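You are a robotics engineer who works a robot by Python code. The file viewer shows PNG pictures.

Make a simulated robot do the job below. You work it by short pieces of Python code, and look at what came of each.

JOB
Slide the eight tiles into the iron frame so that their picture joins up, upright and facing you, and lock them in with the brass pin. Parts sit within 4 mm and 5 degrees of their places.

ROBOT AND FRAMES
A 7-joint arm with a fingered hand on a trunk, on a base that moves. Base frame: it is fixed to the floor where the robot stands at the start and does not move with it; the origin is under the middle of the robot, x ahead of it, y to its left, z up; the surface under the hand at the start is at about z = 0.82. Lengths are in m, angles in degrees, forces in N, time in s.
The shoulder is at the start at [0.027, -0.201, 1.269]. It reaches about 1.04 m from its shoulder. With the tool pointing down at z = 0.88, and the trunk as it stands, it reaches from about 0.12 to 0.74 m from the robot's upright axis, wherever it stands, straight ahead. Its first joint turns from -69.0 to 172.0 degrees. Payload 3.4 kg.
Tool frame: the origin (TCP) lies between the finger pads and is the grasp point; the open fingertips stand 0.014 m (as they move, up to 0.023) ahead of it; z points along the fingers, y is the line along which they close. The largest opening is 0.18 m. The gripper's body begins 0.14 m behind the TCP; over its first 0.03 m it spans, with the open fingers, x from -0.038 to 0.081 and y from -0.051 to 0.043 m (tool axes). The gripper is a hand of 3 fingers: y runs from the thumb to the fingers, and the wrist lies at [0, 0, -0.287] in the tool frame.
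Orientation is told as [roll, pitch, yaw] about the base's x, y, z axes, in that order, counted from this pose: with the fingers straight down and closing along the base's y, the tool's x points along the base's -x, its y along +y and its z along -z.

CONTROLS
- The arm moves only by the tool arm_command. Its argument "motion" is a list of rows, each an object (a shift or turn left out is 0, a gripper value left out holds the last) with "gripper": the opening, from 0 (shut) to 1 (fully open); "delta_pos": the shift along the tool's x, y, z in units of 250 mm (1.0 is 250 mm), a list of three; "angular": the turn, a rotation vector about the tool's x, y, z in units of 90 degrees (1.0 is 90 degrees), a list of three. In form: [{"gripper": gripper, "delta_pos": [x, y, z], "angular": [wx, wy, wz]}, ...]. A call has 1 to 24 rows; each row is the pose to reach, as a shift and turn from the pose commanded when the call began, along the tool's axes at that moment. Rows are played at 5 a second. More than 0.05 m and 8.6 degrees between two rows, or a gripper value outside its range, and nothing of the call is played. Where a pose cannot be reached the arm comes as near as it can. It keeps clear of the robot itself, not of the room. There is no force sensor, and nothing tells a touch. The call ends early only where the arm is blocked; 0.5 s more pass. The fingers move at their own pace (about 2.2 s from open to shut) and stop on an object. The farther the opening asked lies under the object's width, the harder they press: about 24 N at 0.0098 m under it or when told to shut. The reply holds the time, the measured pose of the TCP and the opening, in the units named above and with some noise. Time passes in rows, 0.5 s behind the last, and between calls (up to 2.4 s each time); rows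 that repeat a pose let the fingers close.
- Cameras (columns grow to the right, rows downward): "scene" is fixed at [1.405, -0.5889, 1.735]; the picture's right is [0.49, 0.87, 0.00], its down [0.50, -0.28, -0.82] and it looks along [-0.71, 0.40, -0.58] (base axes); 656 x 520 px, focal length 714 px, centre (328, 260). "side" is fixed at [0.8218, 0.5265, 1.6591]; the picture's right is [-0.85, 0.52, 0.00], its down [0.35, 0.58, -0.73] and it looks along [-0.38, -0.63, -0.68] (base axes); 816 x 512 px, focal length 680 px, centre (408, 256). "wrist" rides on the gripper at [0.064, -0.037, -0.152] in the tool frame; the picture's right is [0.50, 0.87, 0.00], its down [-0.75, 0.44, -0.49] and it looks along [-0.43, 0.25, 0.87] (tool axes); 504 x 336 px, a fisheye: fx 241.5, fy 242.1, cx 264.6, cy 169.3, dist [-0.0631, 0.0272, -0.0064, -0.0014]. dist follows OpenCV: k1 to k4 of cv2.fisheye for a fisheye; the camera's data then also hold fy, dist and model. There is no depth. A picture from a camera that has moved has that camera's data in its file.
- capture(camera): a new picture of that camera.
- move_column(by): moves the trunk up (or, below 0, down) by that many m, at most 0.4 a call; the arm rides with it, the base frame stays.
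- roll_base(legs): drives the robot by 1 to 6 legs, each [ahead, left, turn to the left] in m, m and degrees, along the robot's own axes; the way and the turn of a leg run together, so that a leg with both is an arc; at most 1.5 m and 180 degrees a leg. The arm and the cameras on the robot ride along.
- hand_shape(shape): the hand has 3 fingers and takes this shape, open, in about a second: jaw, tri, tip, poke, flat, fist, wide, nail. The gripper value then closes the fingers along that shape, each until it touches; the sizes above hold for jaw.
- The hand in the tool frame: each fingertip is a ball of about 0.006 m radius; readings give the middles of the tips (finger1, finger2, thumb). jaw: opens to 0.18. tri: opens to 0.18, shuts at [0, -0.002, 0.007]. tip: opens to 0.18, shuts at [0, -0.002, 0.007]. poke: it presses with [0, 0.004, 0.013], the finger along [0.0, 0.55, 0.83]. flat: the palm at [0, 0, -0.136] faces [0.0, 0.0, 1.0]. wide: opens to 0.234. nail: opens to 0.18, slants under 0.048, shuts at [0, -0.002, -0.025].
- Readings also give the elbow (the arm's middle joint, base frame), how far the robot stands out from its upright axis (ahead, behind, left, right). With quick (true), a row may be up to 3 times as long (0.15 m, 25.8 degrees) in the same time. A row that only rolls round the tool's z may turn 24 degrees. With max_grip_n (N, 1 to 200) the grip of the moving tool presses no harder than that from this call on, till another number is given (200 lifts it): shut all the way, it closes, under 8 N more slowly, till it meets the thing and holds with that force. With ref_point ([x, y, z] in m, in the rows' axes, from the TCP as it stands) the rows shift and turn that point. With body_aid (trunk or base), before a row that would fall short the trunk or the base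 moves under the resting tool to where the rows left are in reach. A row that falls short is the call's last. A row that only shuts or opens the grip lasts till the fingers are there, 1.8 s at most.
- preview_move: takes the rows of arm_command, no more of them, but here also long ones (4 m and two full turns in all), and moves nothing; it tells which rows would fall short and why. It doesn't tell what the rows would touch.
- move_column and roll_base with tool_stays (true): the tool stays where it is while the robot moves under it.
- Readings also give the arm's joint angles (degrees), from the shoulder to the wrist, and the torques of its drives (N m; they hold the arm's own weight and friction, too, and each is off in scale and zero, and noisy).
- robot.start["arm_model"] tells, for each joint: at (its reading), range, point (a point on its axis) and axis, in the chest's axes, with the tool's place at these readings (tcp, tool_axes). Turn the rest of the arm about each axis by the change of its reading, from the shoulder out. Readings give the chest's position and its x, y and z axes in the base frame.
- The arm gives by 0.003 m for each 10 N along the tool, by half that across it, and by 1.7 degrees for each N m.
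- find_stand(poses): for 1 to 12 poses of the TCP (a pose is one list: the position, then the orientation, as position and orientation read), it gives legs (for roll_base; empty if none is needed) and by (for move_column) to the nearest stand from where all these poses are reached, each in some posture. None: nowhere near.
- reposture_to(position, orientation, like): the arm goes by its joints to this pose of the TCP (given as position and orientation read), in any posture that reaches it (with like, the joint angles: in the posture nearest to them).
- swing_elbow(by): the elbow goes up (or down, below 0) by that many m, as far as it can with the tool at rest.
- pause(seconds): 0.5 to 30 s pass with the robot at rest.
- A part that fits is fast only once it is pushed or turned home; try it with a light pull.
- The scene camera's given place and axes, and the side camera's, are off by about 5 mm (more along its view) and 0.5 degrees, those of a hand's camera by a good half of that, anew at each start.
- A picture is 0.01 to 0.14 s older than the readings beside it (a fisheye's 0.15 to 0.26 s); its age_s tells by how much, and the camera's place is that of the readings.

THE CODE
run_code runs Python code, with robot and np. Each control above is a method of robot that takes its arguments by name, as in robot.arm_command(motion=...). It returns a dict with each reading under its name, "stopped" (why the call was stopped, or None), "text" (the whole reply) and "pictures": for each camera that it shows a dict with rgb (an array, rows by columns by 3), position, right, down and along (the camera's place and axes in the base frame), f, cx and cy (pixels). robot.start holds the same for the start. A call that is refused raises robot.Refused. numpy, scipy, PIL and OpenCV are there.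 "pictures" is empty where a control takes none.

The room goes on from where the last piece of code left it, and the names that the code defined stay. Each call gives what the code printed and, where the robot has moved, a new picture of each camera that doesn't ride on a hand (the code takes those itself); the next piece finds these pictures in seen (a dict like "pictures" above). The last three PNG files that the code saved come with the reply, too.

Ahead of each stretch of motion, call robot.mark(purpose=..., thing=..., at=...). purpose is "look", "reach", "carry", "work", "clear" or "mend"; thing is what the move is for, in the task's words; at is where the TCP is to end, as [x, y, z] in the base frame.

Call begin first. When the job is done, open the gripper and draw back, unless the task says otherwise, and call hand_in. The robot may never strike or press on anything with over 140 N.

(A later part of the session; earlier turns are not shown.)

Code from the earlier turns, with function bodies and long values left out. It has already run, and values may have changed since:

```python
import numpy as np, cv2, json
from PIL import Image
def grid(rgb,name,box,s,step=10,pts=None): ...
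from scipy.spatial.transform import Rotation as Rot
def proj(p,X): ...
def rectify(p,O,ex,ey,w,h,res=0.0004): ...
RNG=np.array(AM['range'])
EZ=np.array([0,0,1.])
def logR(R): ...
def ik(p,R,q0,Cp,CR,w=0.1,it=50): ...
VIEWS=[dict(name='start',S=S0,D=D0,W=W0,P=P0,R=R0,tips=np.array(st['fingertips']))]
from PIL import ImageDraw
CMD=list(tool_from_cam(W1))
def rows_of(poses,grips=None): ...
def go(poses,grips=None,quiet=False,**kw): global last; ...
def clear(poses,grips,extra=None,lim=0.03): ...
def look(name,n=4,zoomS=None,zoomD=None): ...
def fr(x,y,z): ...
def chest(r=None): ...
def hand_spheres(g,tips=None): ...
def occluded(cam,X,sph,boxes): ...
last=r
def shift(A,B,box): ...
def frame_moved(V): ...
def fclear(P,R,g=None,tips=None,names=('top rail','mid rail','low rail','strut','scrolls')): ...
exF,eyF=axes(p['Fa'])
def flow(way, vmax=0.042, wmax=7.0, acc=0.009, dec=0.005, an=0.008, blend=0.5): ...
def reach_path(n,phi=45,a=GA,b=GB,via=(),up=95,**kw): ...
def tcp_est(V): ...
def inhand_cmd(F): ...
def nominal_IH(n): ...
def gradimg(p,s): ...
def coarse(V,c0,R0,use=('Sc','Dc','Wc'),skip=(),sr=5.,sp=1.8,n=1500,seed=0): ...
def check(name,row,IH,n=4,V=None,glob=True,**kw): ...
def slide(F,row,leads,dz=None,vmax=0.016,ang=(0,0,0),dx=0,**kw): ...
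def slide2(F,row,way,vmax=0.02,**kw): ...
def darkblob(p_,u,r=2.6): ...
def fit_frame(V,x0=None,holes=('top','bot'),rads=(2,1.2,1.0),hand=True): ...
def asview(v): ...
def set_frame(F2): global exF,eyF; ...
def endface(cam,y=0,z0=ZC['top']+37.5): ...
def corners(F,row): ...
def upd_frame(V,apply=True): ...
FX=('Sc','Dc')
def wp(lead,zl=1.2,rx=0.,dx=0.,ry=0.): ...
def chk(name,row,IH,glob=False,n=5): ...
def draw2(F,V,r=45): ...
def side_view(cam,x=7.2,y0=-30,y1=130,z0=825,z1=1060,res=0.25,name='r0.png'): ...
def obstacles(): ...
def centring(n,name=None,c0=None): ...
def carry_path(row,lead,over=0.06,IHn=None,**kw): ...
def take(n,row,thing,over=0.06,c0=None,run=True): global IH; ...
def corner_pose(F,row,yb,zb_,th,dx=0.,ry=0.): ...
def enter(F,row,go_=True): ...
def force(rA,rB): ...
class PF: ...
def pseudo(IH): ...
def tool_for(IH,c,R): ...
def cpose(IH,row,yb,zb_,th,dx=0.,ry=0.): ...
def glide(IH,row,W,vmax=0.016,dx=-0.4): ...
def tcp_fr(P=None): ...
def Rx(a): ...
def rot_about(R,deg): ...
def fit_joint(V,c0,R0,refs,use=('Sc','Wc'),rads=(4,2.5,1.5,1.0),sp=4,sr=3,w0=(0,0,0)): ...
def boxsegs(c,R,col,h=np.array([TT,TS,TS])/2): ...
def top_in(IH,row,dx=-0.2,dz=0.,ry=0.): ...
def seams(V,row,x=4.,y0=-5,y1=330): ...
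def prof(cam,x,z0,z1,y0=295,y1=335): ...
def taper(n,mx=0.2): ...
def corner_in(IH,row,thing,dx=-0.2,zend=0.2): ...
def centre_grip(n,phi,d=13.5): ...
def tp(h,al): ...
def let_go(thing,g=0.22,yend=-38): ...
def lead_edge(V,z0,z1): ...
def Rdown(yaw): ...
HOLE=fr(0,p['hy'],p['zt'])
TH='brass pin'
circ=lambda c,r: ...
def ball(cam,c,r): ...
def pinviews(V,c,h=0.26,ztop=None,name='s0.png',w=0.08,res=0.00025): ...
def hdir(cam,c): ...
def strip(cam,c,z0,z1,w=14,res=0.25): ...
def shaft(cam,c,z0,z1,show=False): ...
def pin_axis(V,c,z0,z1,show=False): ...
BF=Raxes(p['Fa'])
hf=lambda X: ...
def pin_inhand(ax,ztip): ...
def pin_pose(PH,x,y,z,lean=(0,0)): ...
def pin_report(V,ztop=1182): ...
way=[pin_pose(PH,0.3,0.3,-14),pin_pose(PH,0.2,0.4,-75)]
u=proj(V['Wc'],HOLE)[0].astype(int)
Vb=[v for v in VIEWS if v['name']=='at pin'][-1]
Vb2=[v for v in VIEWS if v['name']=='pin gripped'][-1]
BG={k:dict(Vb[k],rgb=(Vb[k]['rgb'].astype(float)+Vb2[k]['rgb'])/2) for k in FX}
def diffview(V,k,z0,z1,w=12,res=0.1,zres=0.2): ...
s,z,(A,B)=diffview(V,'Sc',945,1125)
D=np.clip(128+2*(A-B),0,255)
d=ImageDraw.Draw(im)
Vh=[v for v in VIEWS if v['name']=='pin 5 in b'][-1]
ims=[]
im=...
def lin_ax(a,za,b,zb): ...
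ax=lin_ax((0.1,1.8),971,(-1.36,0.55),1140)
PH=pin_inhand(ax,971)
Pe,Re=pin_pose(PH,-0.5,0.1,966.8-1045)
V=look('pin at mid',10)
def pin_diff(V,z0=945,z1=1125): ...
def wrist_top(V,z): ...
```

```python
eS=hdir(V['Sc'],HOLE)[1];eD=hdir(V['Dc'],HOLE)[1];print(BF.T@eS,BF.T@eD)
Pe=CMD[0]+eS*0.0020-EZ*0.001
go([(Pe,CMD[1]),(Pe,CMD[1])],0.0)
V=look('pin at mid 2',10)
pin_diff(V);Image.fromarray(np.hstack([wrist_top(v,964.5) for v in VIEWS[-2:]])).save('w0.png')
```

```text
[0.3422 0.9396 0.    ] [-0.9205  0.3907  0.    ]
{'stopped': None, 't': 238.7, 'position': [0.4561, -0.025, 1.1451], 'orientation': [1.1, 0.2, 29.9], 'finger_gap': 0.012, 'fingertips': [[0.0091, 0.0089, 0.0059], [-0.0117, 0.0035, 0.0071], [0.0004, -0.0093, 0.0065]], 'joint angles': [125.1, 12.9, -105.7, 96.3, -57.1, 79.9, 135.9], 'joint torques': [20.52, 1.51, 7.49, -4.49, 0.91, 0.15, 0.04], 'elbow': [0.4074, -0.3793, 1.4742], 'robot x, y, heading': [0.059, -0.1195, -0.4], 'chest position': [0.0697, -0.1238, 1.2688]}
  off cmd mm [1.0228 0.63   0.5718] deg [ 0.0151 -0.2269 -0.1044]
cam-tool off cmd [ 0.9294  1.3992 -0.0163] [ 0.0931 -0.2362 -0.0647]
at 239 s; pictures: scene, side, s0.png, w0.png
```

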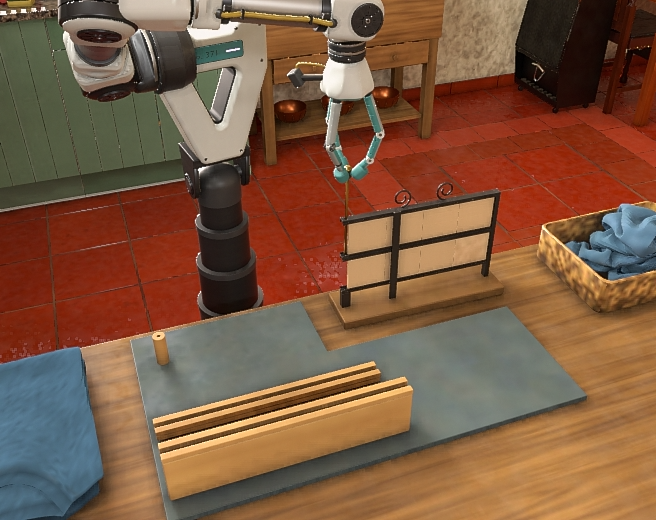

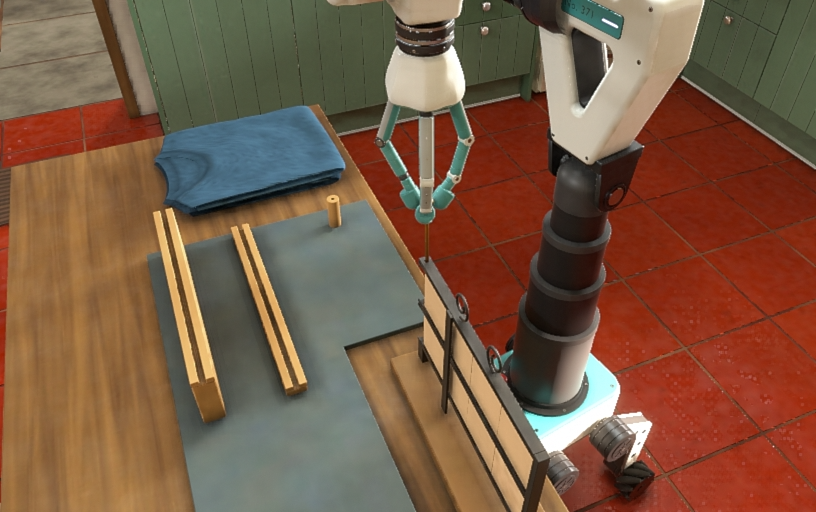

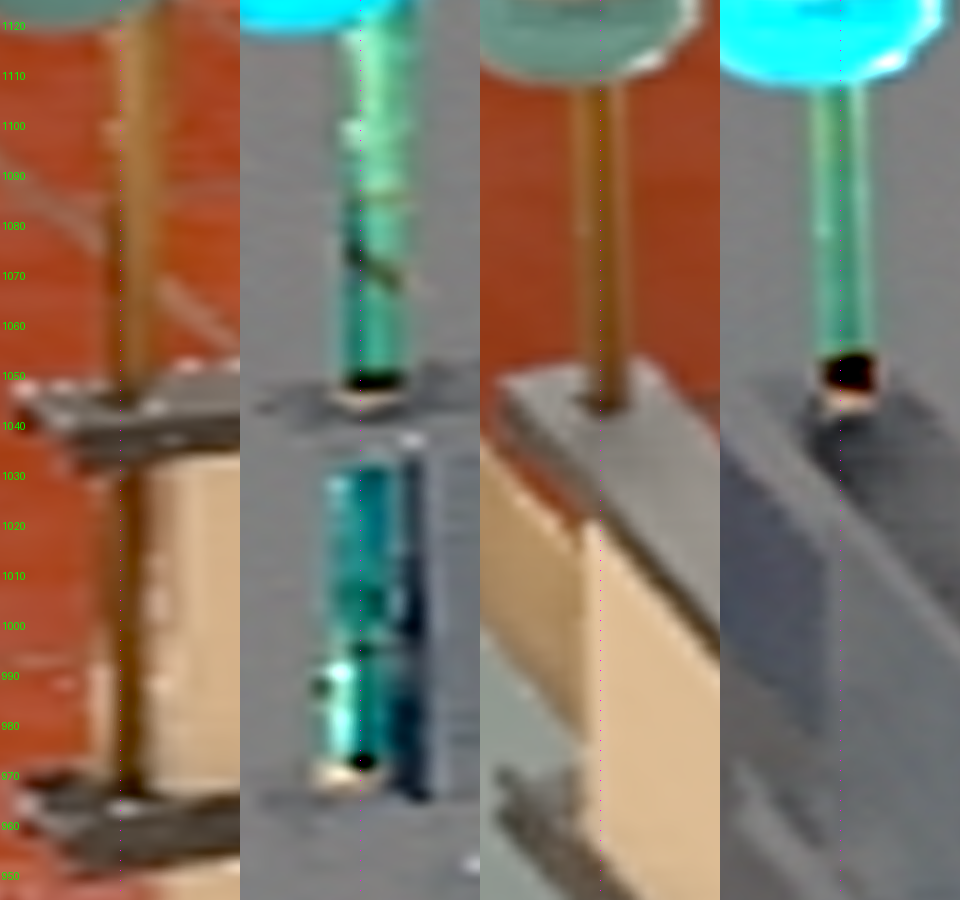

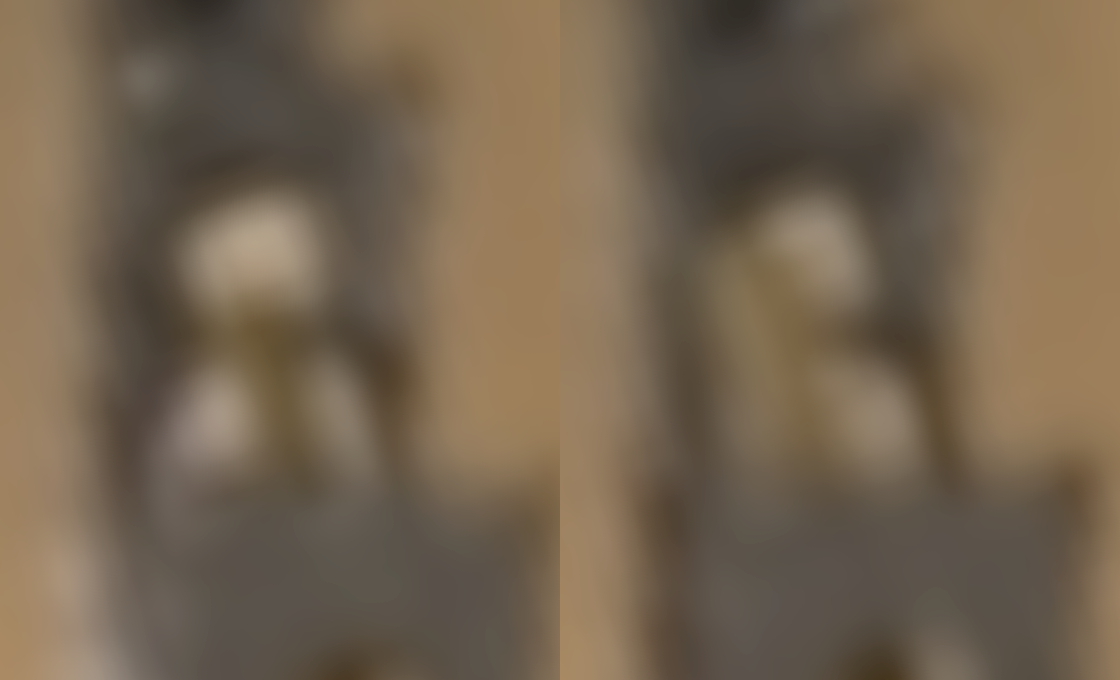

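```python
go([tuple(CMD)]*2,0.0,max_grip_n=7)
V=look('pin at mid 3',10)
pin_diff(V);Image.fromarray(np.hstack([wrist_top(v,964.5) for v in VIEWS[-2:]])).save('w0.png')
Image.fromarray(np.hstack([cv2.resize(v['Wc']['rgb'][100:190,225:315],None,fx=5,fy=5,interpolation=cv2.INTER_CUBIC) for v in VIEWS[-3:]])).save('w1.png')
```

```text
{'stopped': None, 't': 239.7, 'position': [0.4563, -0.0233, 1.1428], 'orientation': [1.1, 0.3, 29.9], 'finger_gap': 0.0123, 'fingertips': [[0.0117, 0.0071, 0.0064], [-0.0086, 0.0068, 0.0071], [0.0004, -0.0102, 0.0069]], 'joint angles': [125.1, 12.8, -105.6, 96.1, -57.0, 80.0, 135.9], 'joint torques': [20.6, 1.71, 7.61, -4.7, 0.83, 0.15, 0.0], 'elbow': [0.4071, -0.3778, 1.477], 'robot x, y, heading': [0.059, -0.1195, -0.4], 'chest position': [0.0697, -0.1238, 1.2688]}
  off cmd mm [ 1.2228  2.33   -1.7282] deg [-0.0348 -0.1402 -0.1043]
cam-tool off cmd [0.7832 1.7532 0.7652] [ 0.0276 -0.1663 -0.1845]
at 240 s; pictures: scene, side, s0.png, w0.png, w1.png
```

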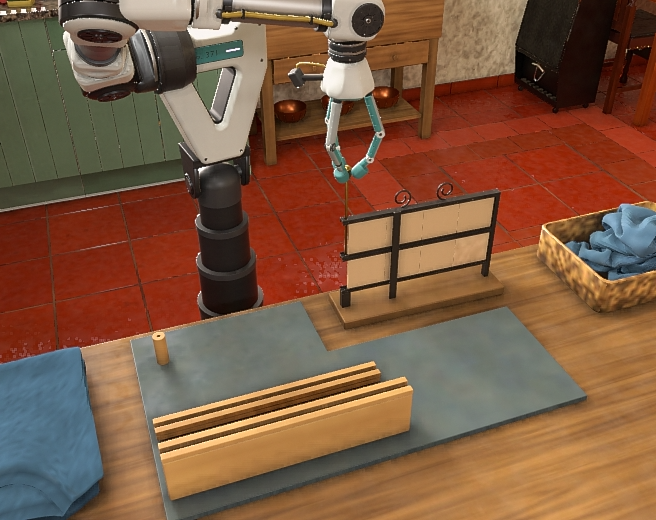

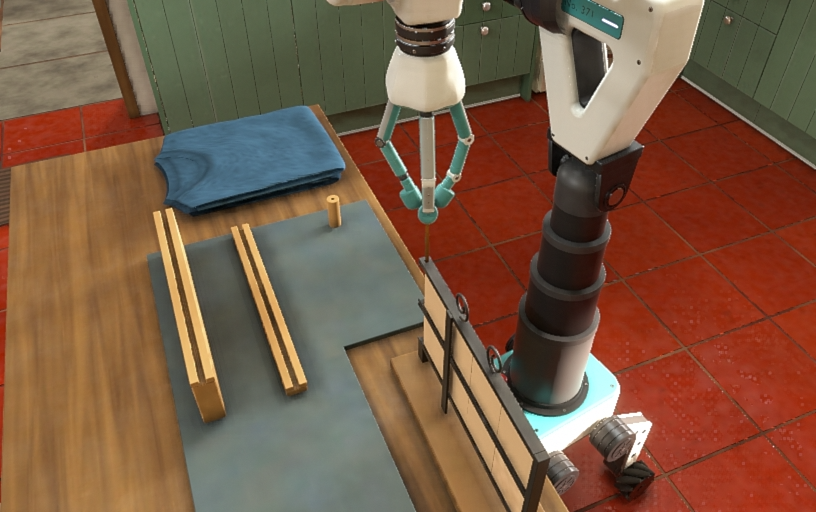

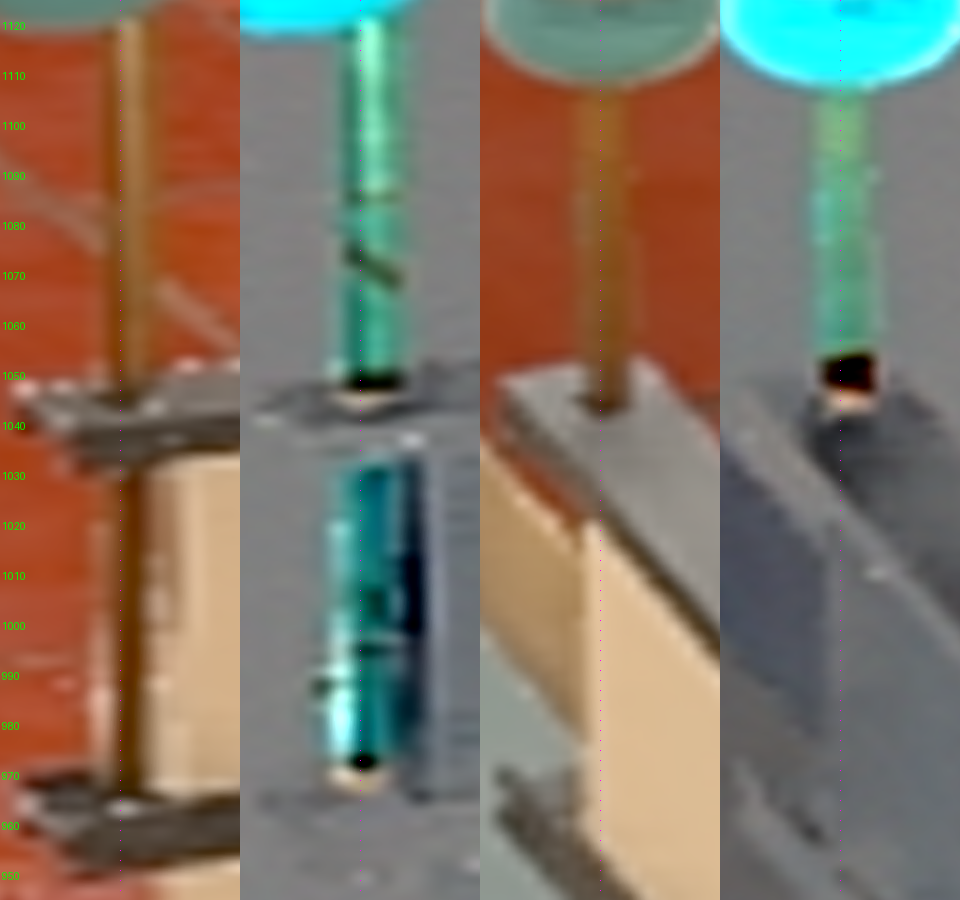

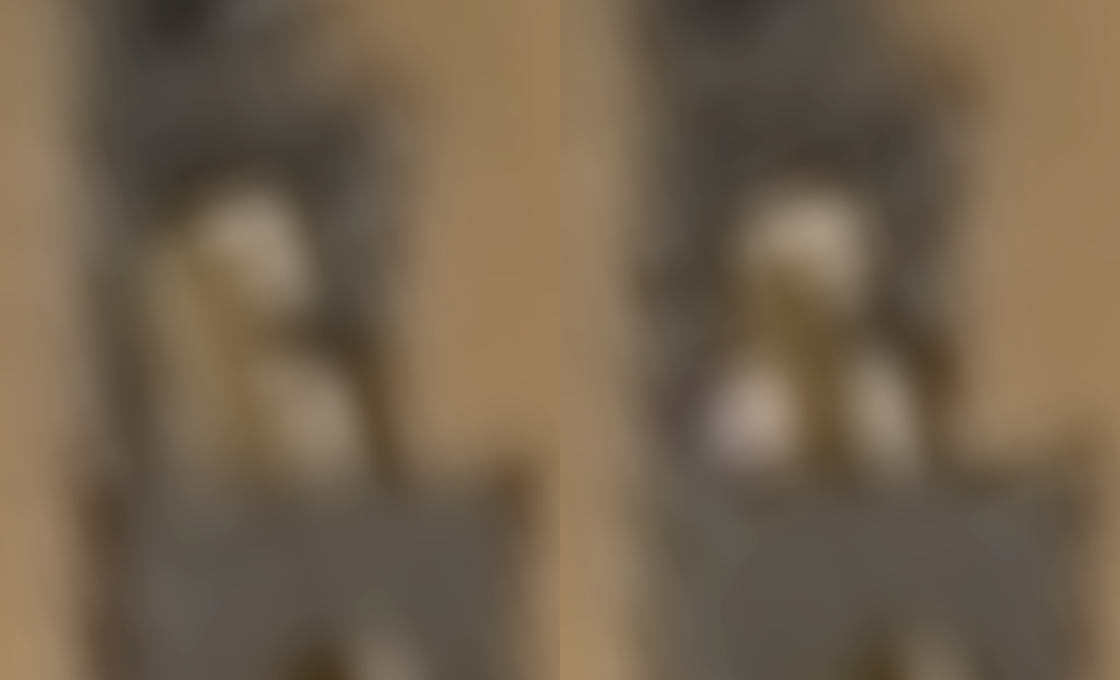

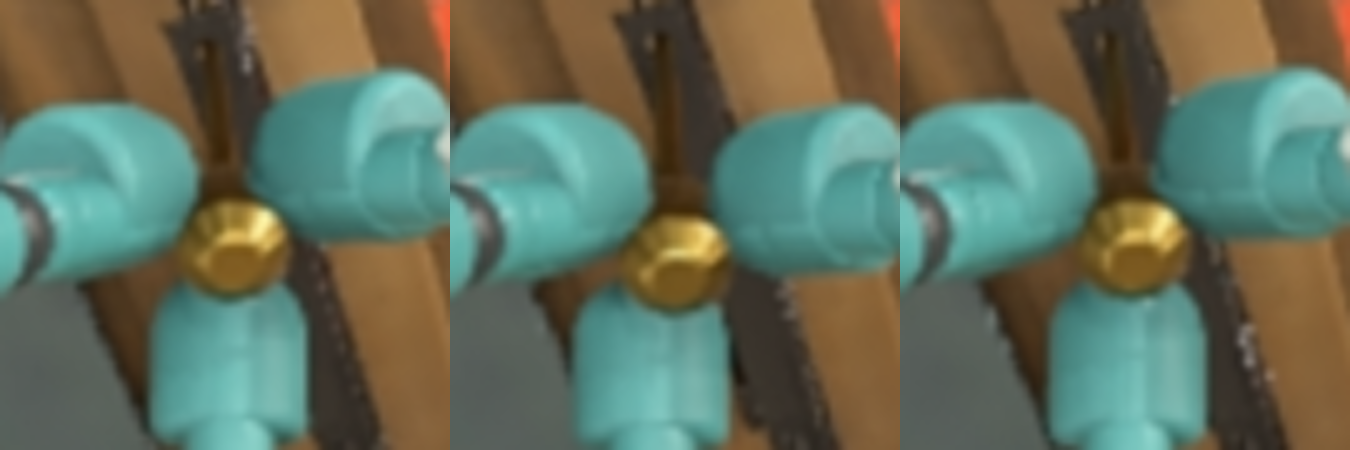

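```python
dR=Rot.from_rotvec(eyF*np.radians(-0.45)).as_matrix();piv=HOLE+EZ*0.01
print('tip shift',BF.T@(dR@(-EZ*0.088)+EZ*0.088)*1e3)
Pe=piv+dR@(CMD[0]-piv);Re=dR@CMD[1]
go([(Pe-EZ*0.002,Re),(Pe-EZ*0.005,Re),(Pe-EZ*0.0075,Re)],0.0)
V=look('pin in mid',10)
pin_diff(V);Image.fromarray(np.hstack([wrist_top(v,964.5) for v in VIEWS[-2:]])).save('w0.png')
Image.fromarray(np.hstack([cv2.resize(v['Wc']['rgb'][100:190,225:315],None,fx=5,fy=5,interpolation=cv2.INTER_CUBIC) for v in VIEWS[-3:]])).save('w1.png')
```

```text
tip shift [0.6911 0.     0.0027]
{'stopped': None, 't': 240.7, 'position': [0.4557, -0.0245, 1.1367], 'orientation': [1.2, 0.2, 29.9], 'finger_gap': 0.0125, 'fingertips': [[0.0117, 0.0071, 0.0064], [-0.0099, 0.005, 0.0071], [0.0004, -0.0102, 0.0069]], 'joint angles': [124.7, 12.8, -105.9, 97.0, -57.6, 79.1, 136.5], 'joint torques': [20.54, 1.58, 7.43, -4.22, 0.76, 0.13, 0.05], 'elbow': [0.4079, -0.3766, 1.4731], 'robot x, y, heading': [0.059, -0.1195, -0.4], 'chest position': [0.0697, -0.1238, 1.2687]}
  off cmd mm [ 1.3138  0.9992 -0.3424] deg [ 0.1858  0.2651 -0.1044]
cam-tool off cmd [-0.0071 -0.0814  1.511 ] [ 0.1692  0.123  -0.1103]
at 241 s; pictures: scene, side, s0.png, w0.png, w1.png
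```

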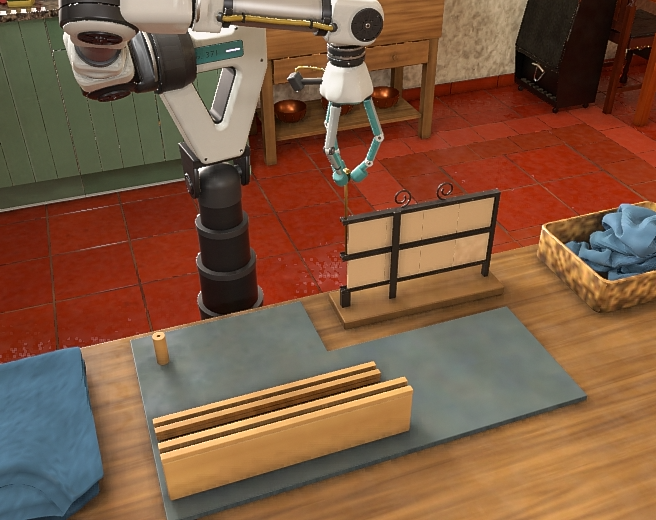

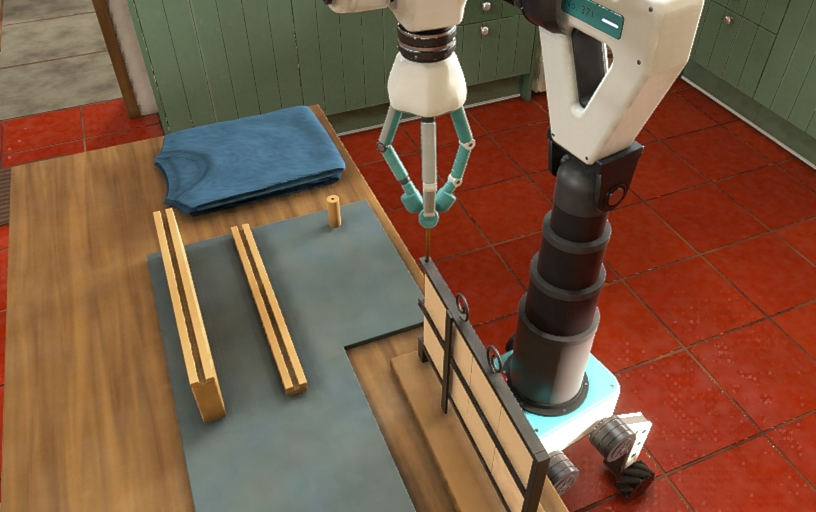

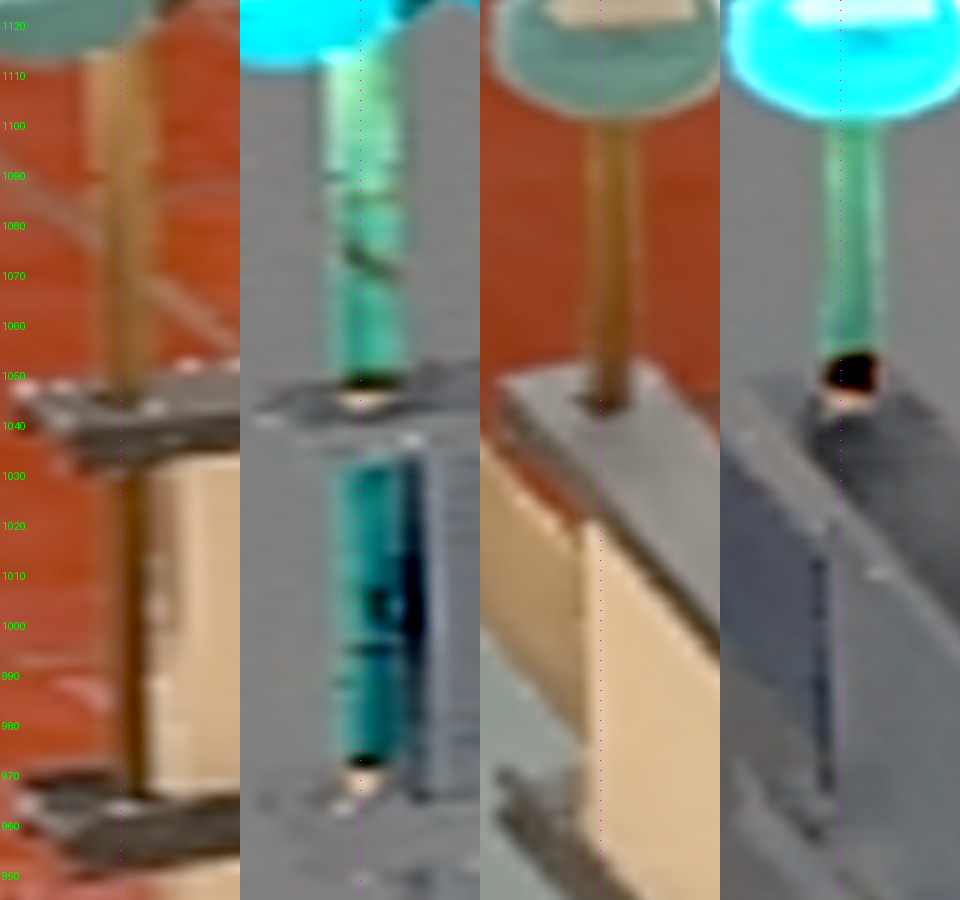

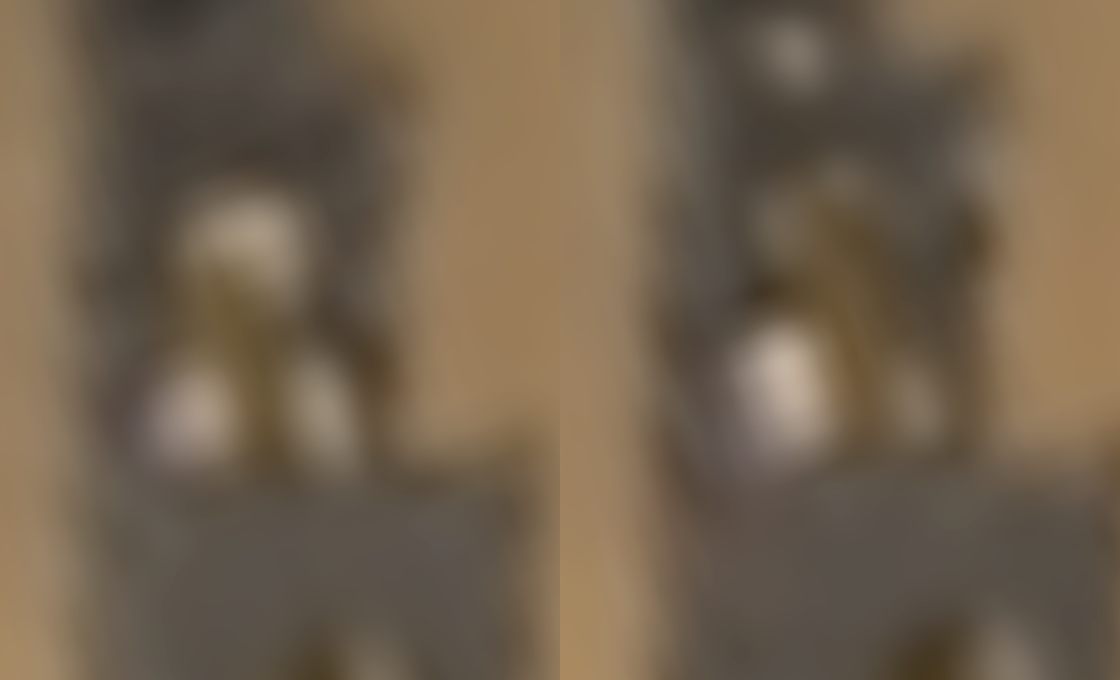

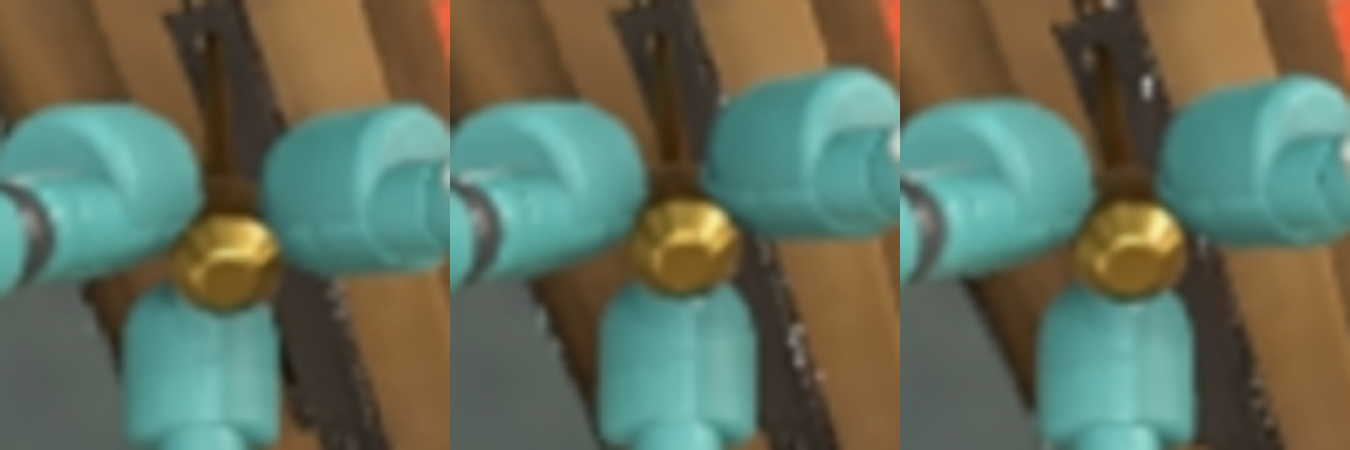

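```python
dR=Rot.from_rotvec(exF*np.radians(-0.4)+eyF*np.radians(0.2)).as_matrix();print('tip shift',BF.T@(dR@(-EZ*0.17)+EZ*0.17)*1e3)
Pe=CMD[0]+BF@np.array([0.6,-0.3,-71.5])*1e-3;Re=dR@CMD[1]
go(flow([(Pe,Re)],vmax=0.014,wmax=1,acc=0.004,dec=0.003),0.0)
V=look('pin over bottom',10);upd_frame(V)
pin_diff(V,865,1075)
Image.fromarray(np.hstack([wrist_top(v,883) for v in VIEWS[-1:]])).save('w0.png')
Image.fromarray(np.hstack([cv2.resize(v['Wc']['rgb'][80:190,225:315],None,fx=6,fy=6,interpolation=cv2.INTER_CUBIC) for v in VIEWS[-2:]])).save('w1.png')
```

```text
tip shift [-0.5934 -1.1868  0.0052]
{'stopped': None, 't': 242.8, 'position': [0.4556, -0.0248, 1.0653], 'orientation': [1.0, 0.4, 29.9], 'finger_gap': 0.0125, 'fingertips': [[0.0117, 0.0071, 0.0064], [-0.0099, 0.005, 0.0071], [0.0003, -0.0103, 0.0067]], 'joint angles': [119.6, 11.6, -109.8, 99.6, -62.9, 73.3, 138.9], 'joint torques': [21.26, 1.07, 7.62, -3.4, 0.7, 0.15, 0.05], 'elbow': [0.4268, -0.3744, 1.442], 'robot x, y, heading': [0.059, -0.1195, -0.4], 'chest position': [0.0698, -0.1237, 1.2688]}
  off cmd mm [ 0.6801  1.1056 -0.2424] deg [ 0.2683  0.0673 -0.105 ]
cam-tool off cmd [-0.6411  2.7876  0.9391] [ 0.2204  0.2152 -0.167 ]
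frame moved x,y [0.04 0.15] yaw -0.02 cost 62.4 | from start [2.3 5.4 0.2]
at 243 s; pictures: scene, side, s0.png, w0.png, w1.png
```

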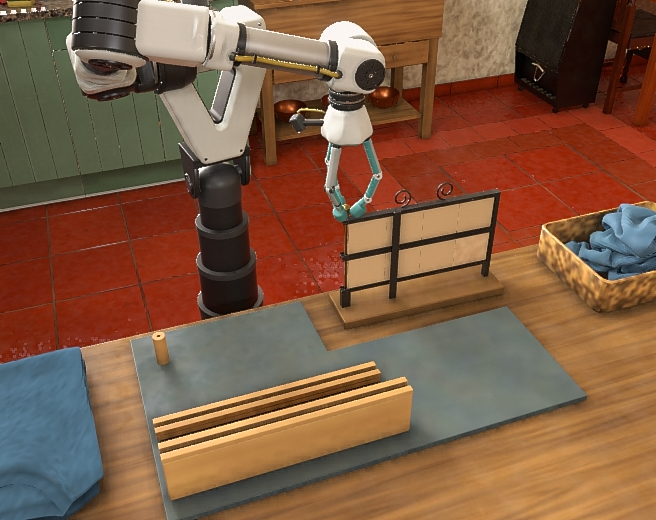

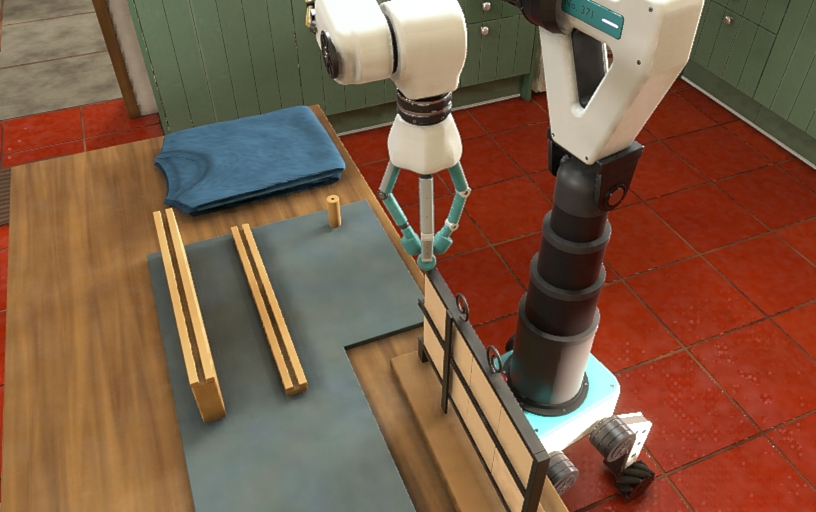

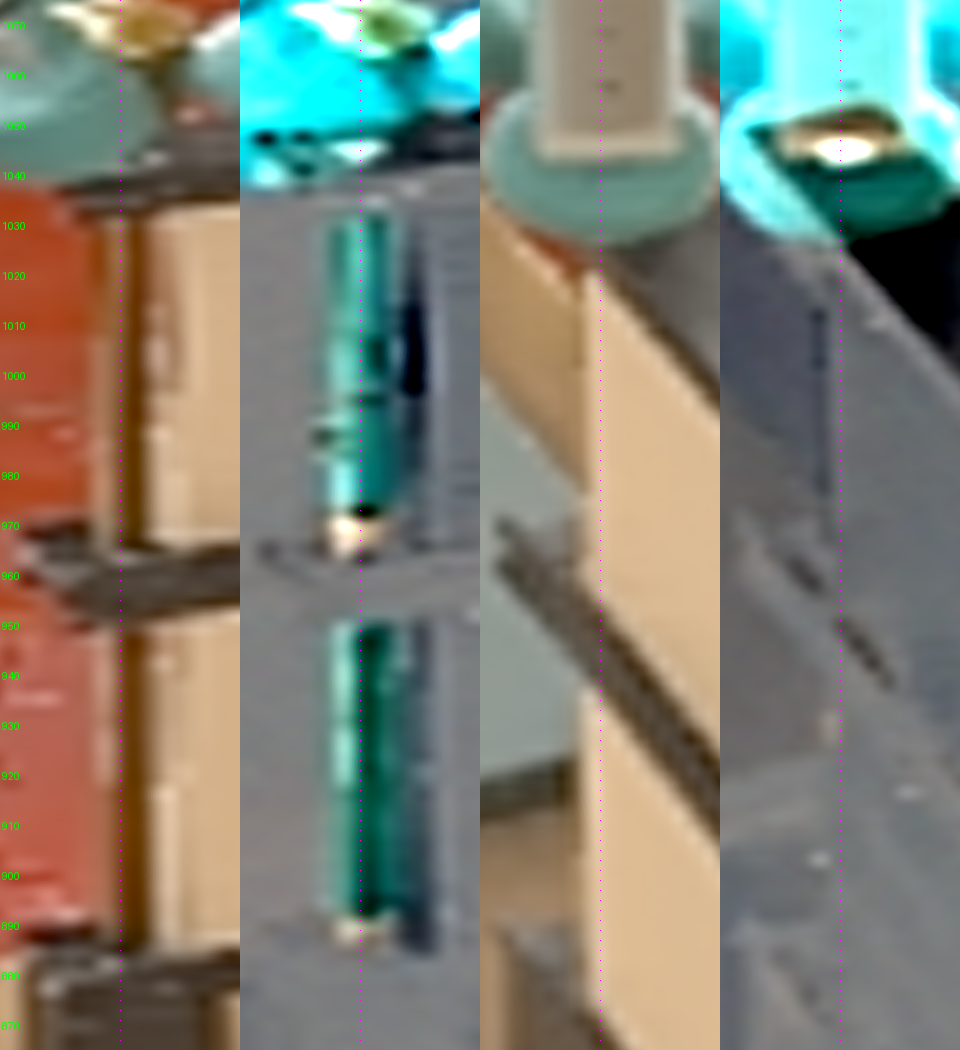

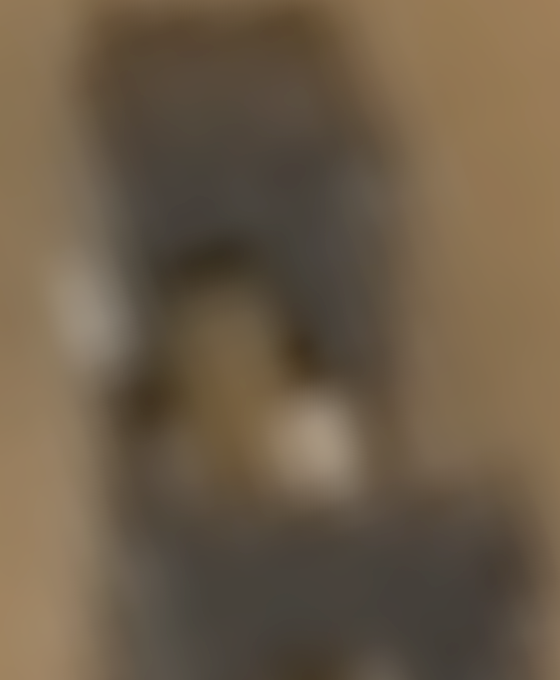

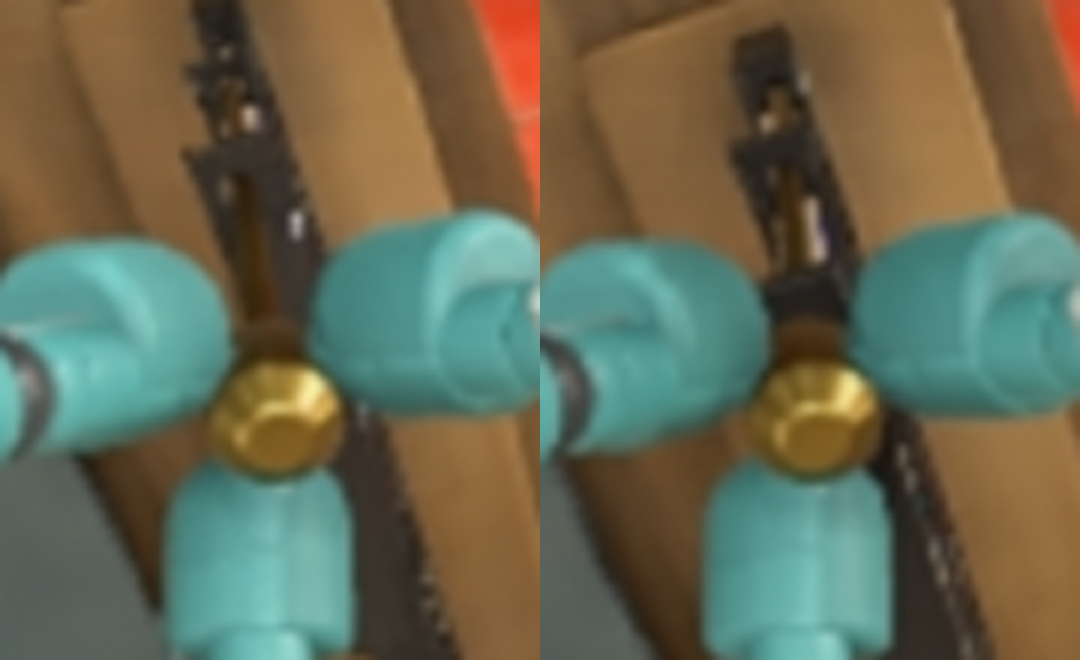

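```python
go([(CMD[0]-EZ*0.002,CMD[1]),(CMD[0]-EZ*0.0042,CMD[1])],0.0)
Vpre=look('pin lowest held',4)
robot.mark(purpose='clear',thing=TH,at=[float(x) for x in CMD[0]+EZ*0.003])
go([(CMD[0]+EZ*0.0005,CMD[1]),(CMD[0]+EZ*0.002,CMD[1]),(CMD[0]+EZ*0.003,CMD[1])],[0.16,0.22,0.25])
V=look('pin released',8);upd_frame(V)
Image.fromarray(np.hstack([pinviews(v,HOLE,ztop=1.095,h=0.08,w=0.06,res=0.00016,name=None) for v in (Vpre,V)])).save('d0.png')
pin_diff(V,865,1075)
Image.fromarray(np.hstack([cv2.resize(v['Wc']['rgb'][80:190,225:315],None,fx=6,fy=6,interpolation=cv2.INTER_CUBIC) for v in VIEWS[-2:]])).save('w1.png')
```

```text
{'stopped': None, 't': 243.8, 'position': [0.4546, -0.0276, 1.0628], 'orientation': [1.0, 0.4, 29.9], 'finger_gap': 0.0132, 'fingertips': [[0.0114, 0.0072, 0.0055], [-0.0099, 0.005, 0.0071], [-0.0003, -0.0105, 0.0077]], 'joint angles': [119.4, 11.7, -110.0, 99.8, -63.2, 73.0, 139.0], 'joint torques': [20.06, 0.37, 6.74, -2.64, 0.69, 0.29, 0.02], 'elbow': [0.4306, -0.3702, 1.439], 'robot x, y, heading': [0.059, -0.1195, -0.4], 'chest position': [0.0696, -0.1237, 1.2688]}
  off cmd mm [-0.3199 -1.6944  1.4576] deg [ 0.2683  0.0673 -0.105 ]
cam-tool off cmd [0.2764 0.1156 3.8008] [ 0.2152  0.1032 -0.0972]
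{'stopped': None, 't': 245.6, 'position': [0.4533, -0.0256, 1.0639], 'orientation': [1.0, 0.4, 29.9], 'finger_gap': 0.0458, 'fingertips': [[0.0248, 0.0143, 0.0066], [-0.0256, 0.0142, 0.0073], [-0.0005, -0.029, 0.0069]], 'joint angles': [119.6, 11.7, -109.9, 99.7, -63.0, 73.1, 139.1], 'joint torques': [22.02, 0.7, 7.85, -3.41, 0.79, 0.31, 0.03], 'elbow': [0.4253, -0.3732, 1.438], 'robot x, y, heading': [0.059, -0.1195, -0.4], 'chest position': [0.0697, -0.1236, 1.2688]}
  off cmd mm [-1.6199  0.3056 -0.4424] deg [ 0.2683  0.0673 -0.105 ]
cam-tool off cmd [-0.9175  0.858   2.1114] [ 0.1881  0.1995 -0.2392]
frame moved x,y [0.03 0.16] yaw -0.02 cost 59.8 | from start [2.3 5.4 0.2]
at 246 s; pictures: scene, side, d0.png, s0.png, w1.png
```

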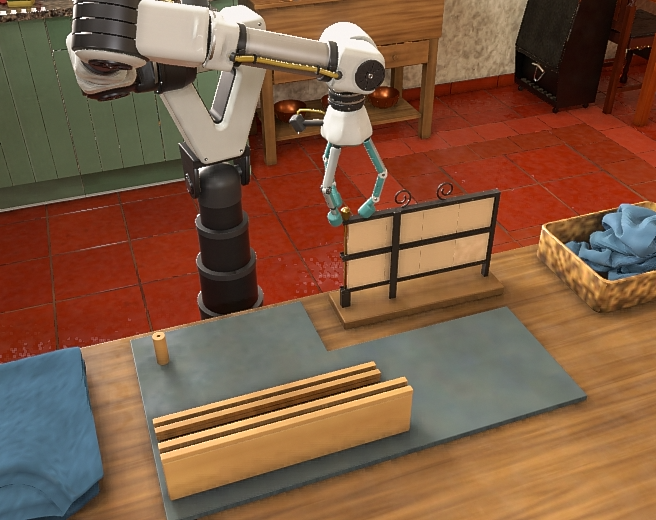

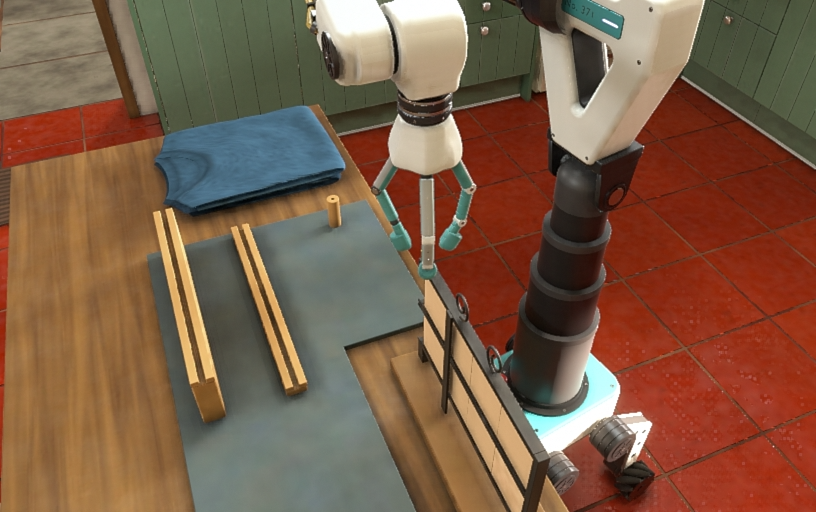

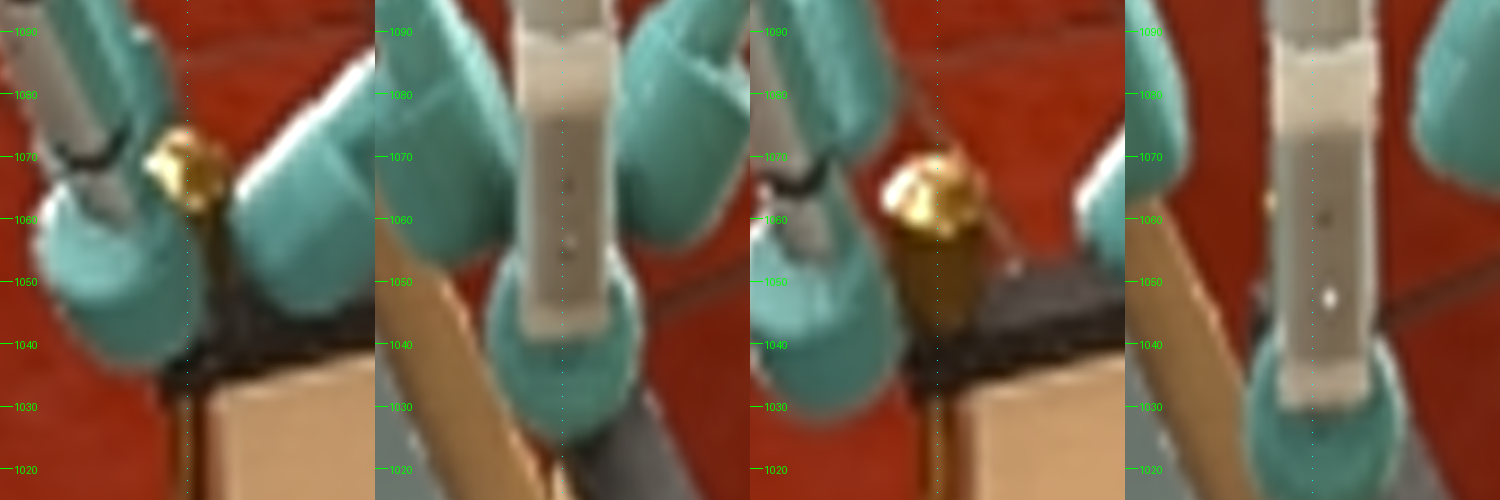

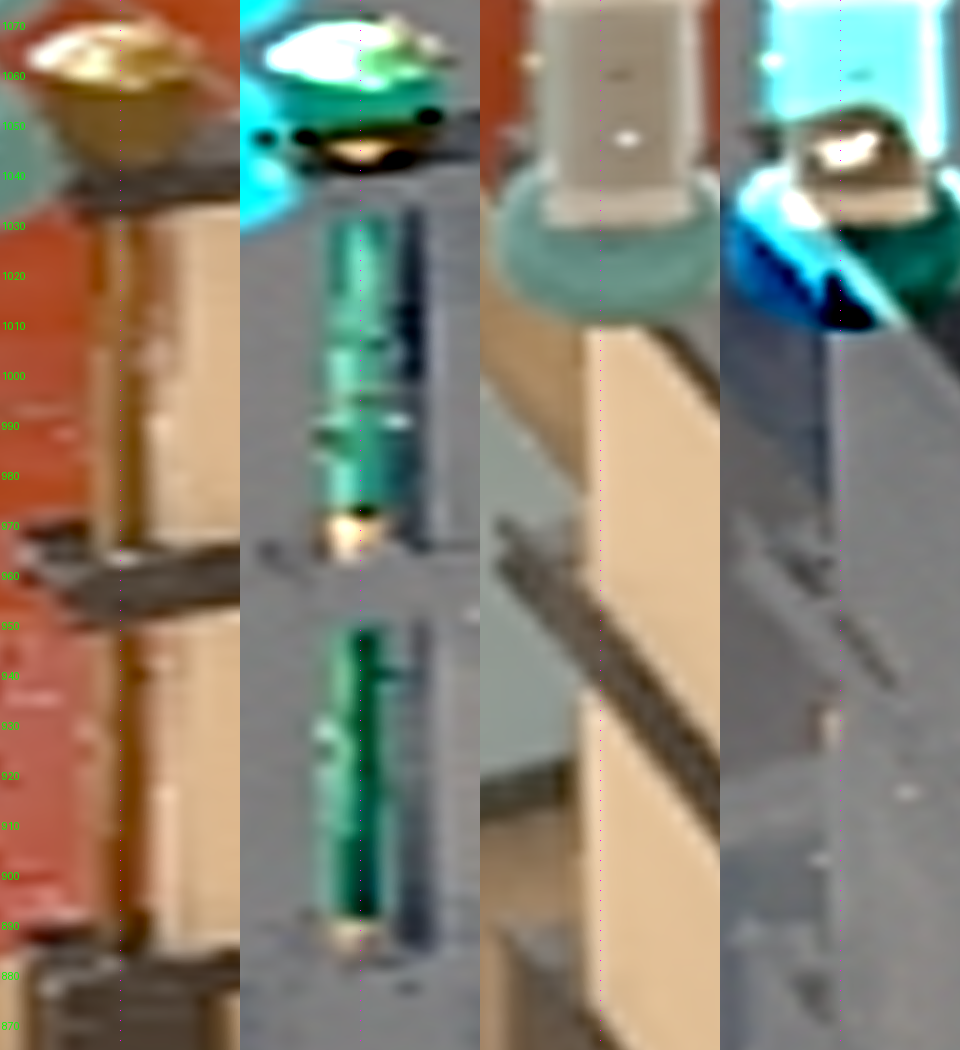

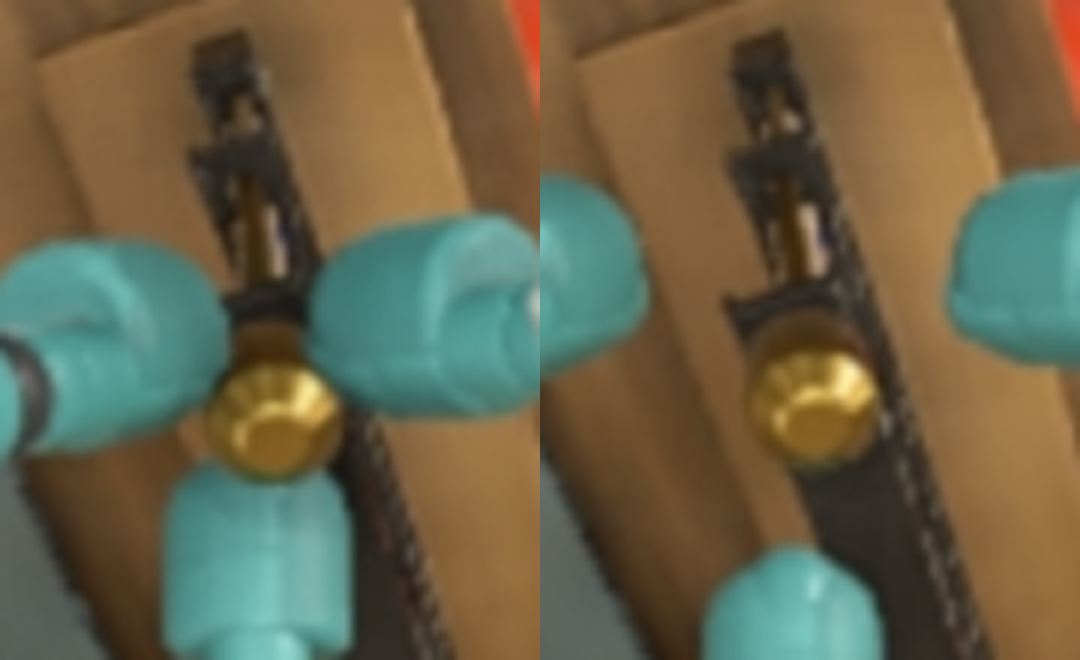

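```python
W0=V['Wc'];Rt0,Pt0=V['Rt'],V['Pt']
def cam_at(P,R):
    c=dict(W0);T=R@Rt0.T;c['position']=P+T@(W0['position']-Pt0)
    for k in('right','down','along'): c[k]=T@W0[k]
    return c
G=np.array([fr(-4,y,z) for y in np.linspace(20,308,13) for z in (895,920,945,977,1002,1027)])
Cp,CR=chest();q0=np.array(last['joint angles']);res=[]
for x in (-110,-140,-170):
  for y in (-30,10,50):
    for z in (1090,1120):
      for yaw in (15,30,45,60):
        for tilt in (0,10,20):
          for g in (0.25,0.6,1.0):
            P=fr(x,y,z);R=Rot.from_rotvec(eyF*np.radians(-tilt)).as_matrix()@Rdown(yaw);c=cam_at(P,R);uv=proj(c,G)
            S=hand_spheres(g);S=S[S[:,4]<2];sph=np.c_[P+S[:,:3]@R.T,S[:,3]+0.002];sph=sph[np.linalg.norm(sph[:,:3]-c['position'],axis=1)>sph[:,3]]
            vis=(uv[:,0]>5)&(uv[:,0]<499)&(uv[:,1]>5)&(uv[:,1]<331)&~occluded(c,G,sph,[])
            d=G-c['position'];D=np.linalg.norm(d,axis=1);q_=np.abs(d@exF)/D/D**2
            res.append((vis.mean(),float(np.sqrt(q_.min())),x,y,z,yaw,tilt,g))
res.sort(key=lambda r:-(r[0]**3*r[1]))
k=0
for r in res[:120]:
    P=fr(*r[2:5]);R=Rot.from_rotvec(eyF*np.radians(-r[6])).as_matrix()@Rdown(r[5]);qq,e=ik(P,R,q0,Cp,CR)
    if e<1e-3 and (qq>RNG[:,0]+8).all() and (qq<RNG[:,1]-8).all():
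        print(np.round(r,2),qq.round(0));k+=1
        if k>14: break
```

```text
[   1.      1.19 -140.     50.   1090.     45.     20.      1.  ] [134.  -9. -98. 112. -71.  74. 161.]
[   0.99    1.24 -170.     50.   1090.     45.     20.      1.  ] [137. -12. -97. 113. -68.  73. 164.]
[   1.      1.17 -170.     50.   1120.     45.     20.      1.  ] [140. -10. -95. 112. -64.  74. 160.]
[   0.99    1.2  -170.     50.   1090.     60.     20.      1.  ] [135. -12. -95. 113. -70.  75. 149.]
[   1.      1.15 -140.     50.   1090.     60.     20.      1.  ] [132.  -9. -97. 112. -72.  76. 146.]
[   1.      1.13 -170.     50.   1120.     60.     20.      1.  ] [138. -10. -94. 112. -66.  76. 146.]
[   1.      1.12 -140.     50.   1120.     45.     20.      1.  ] [137.  -7. -97. 111. -67.  75. 157.]
[   1.      1.09 -170.     10.   1120.     45.     20.      1.  ] [141.  -5. -95. 119. -65.  73. 162.]
[   0.99    1.13 -110.     50.   1090.     45.     20.      1.  ] [131.  -6. -99. 111. -73.  76. 157.]
[   1.      1.08 -140.     50.   1120.     60.     20.      1.  ] [135.  -7. -95. 111. -68.  77. 143.]
[   0.99    1.12 -170.     10.   1090.     60.     20.      1.  ] [136.  -7. -95. 120. -70.  74. 152.]
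[   1.      1.07 -110.     50.   1090.     60.     20.      1.  ] [130.  -6. -98. 111. -74.  78. 143.]
[   1.      1.06 -110.     50.   1120.     45.     20.      1.  ] [134.  -5. -98. 110. -70.  77. 154.]
[   1.      1.06 -140.     10.   1090.     60.     20.      1.  ] [133.  -4. -97. 119. -73.  76. 149.]
[   1.      1.06 -170.     10.   1120.     60.     20.      1.  ] [139.  -5. -93. 119. -66.  75. 148.]
at 246 s; pictures: none, as the robot has not moved
```

```python
_obs2=obstacles
def obstacles():
    O=_obs2();O['knob']=(HOLE*[1,1,0],BF.T,np.array([-8,-8,1045])*1e-3,np.array([8,8,1068])*1e-3);return O
Pe=fr(-135,25,1115);Re=Rot.from_rotvec(eyF*np.radians(-18)).as_matrix()@Rdown(50)
ps=flow([(CMD[0]+EZ*0.065,CMD[1],(0.035,0.06)),(Pe,Re)],vmax=0.03,dec=0.004)
n=len(ps);gs=[0.25,0.25,0.25]+[min(1.0,0.25+0.09*(i+1)) for i in range(n-3)];gs[-1]=1.0
clear(ps,gs,lim=0.06);print(np.round(gs,2))
print(robot.preview_move(motion=rows_of(ps,None))['text'][:400])
c=cam_at(Pe,Re);S=hand_spheres(1.0);S=S[S[:,4]<2];sph=np.c_[Pe+S[:,:3]@Re.T,S[:,3]+0.002];sph=sph[np.linalg.norm(sph[:,:3]-c['position'],axis=1)>sph[:,3]]
print('visible',(~occluded(c,G,sph,[])).mean(),proj(c,G).min(0),proj(c,G).max(0),'wrist',Pe-0.287*Re[:,2])
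```

```text
rows 14 clearance: {('top rail', 'finger'): (np.float64(7.6), 0), ('scrolls', 'finger'): (np.float64(39.8), 5), ('strut', 'finger'): (np.float64(46.5), 0), ('tiles top', 'finger'): (np.float64(15.0), 0), ('knob', 'finger'): (np.float64(12.9), 0)}
[0.25 0.25 0.25 0.34 0.43 0.52 0.61 0.7  0.79 0.88 0.97 1.   1.   1.  ]
every row is in reach
fingertips at the last pose, as now bent (base frame): [[0.3, 0.007, 1.101], [0.331, 0.046, 1.108], [0.347, -0.001, 1.116]]
visible 1.0 [185.548   84.6977] [236.1895 259.5541] wrist [0.2365 0.0342 1.388 ]
at 246 s; pictures: scene, side
```

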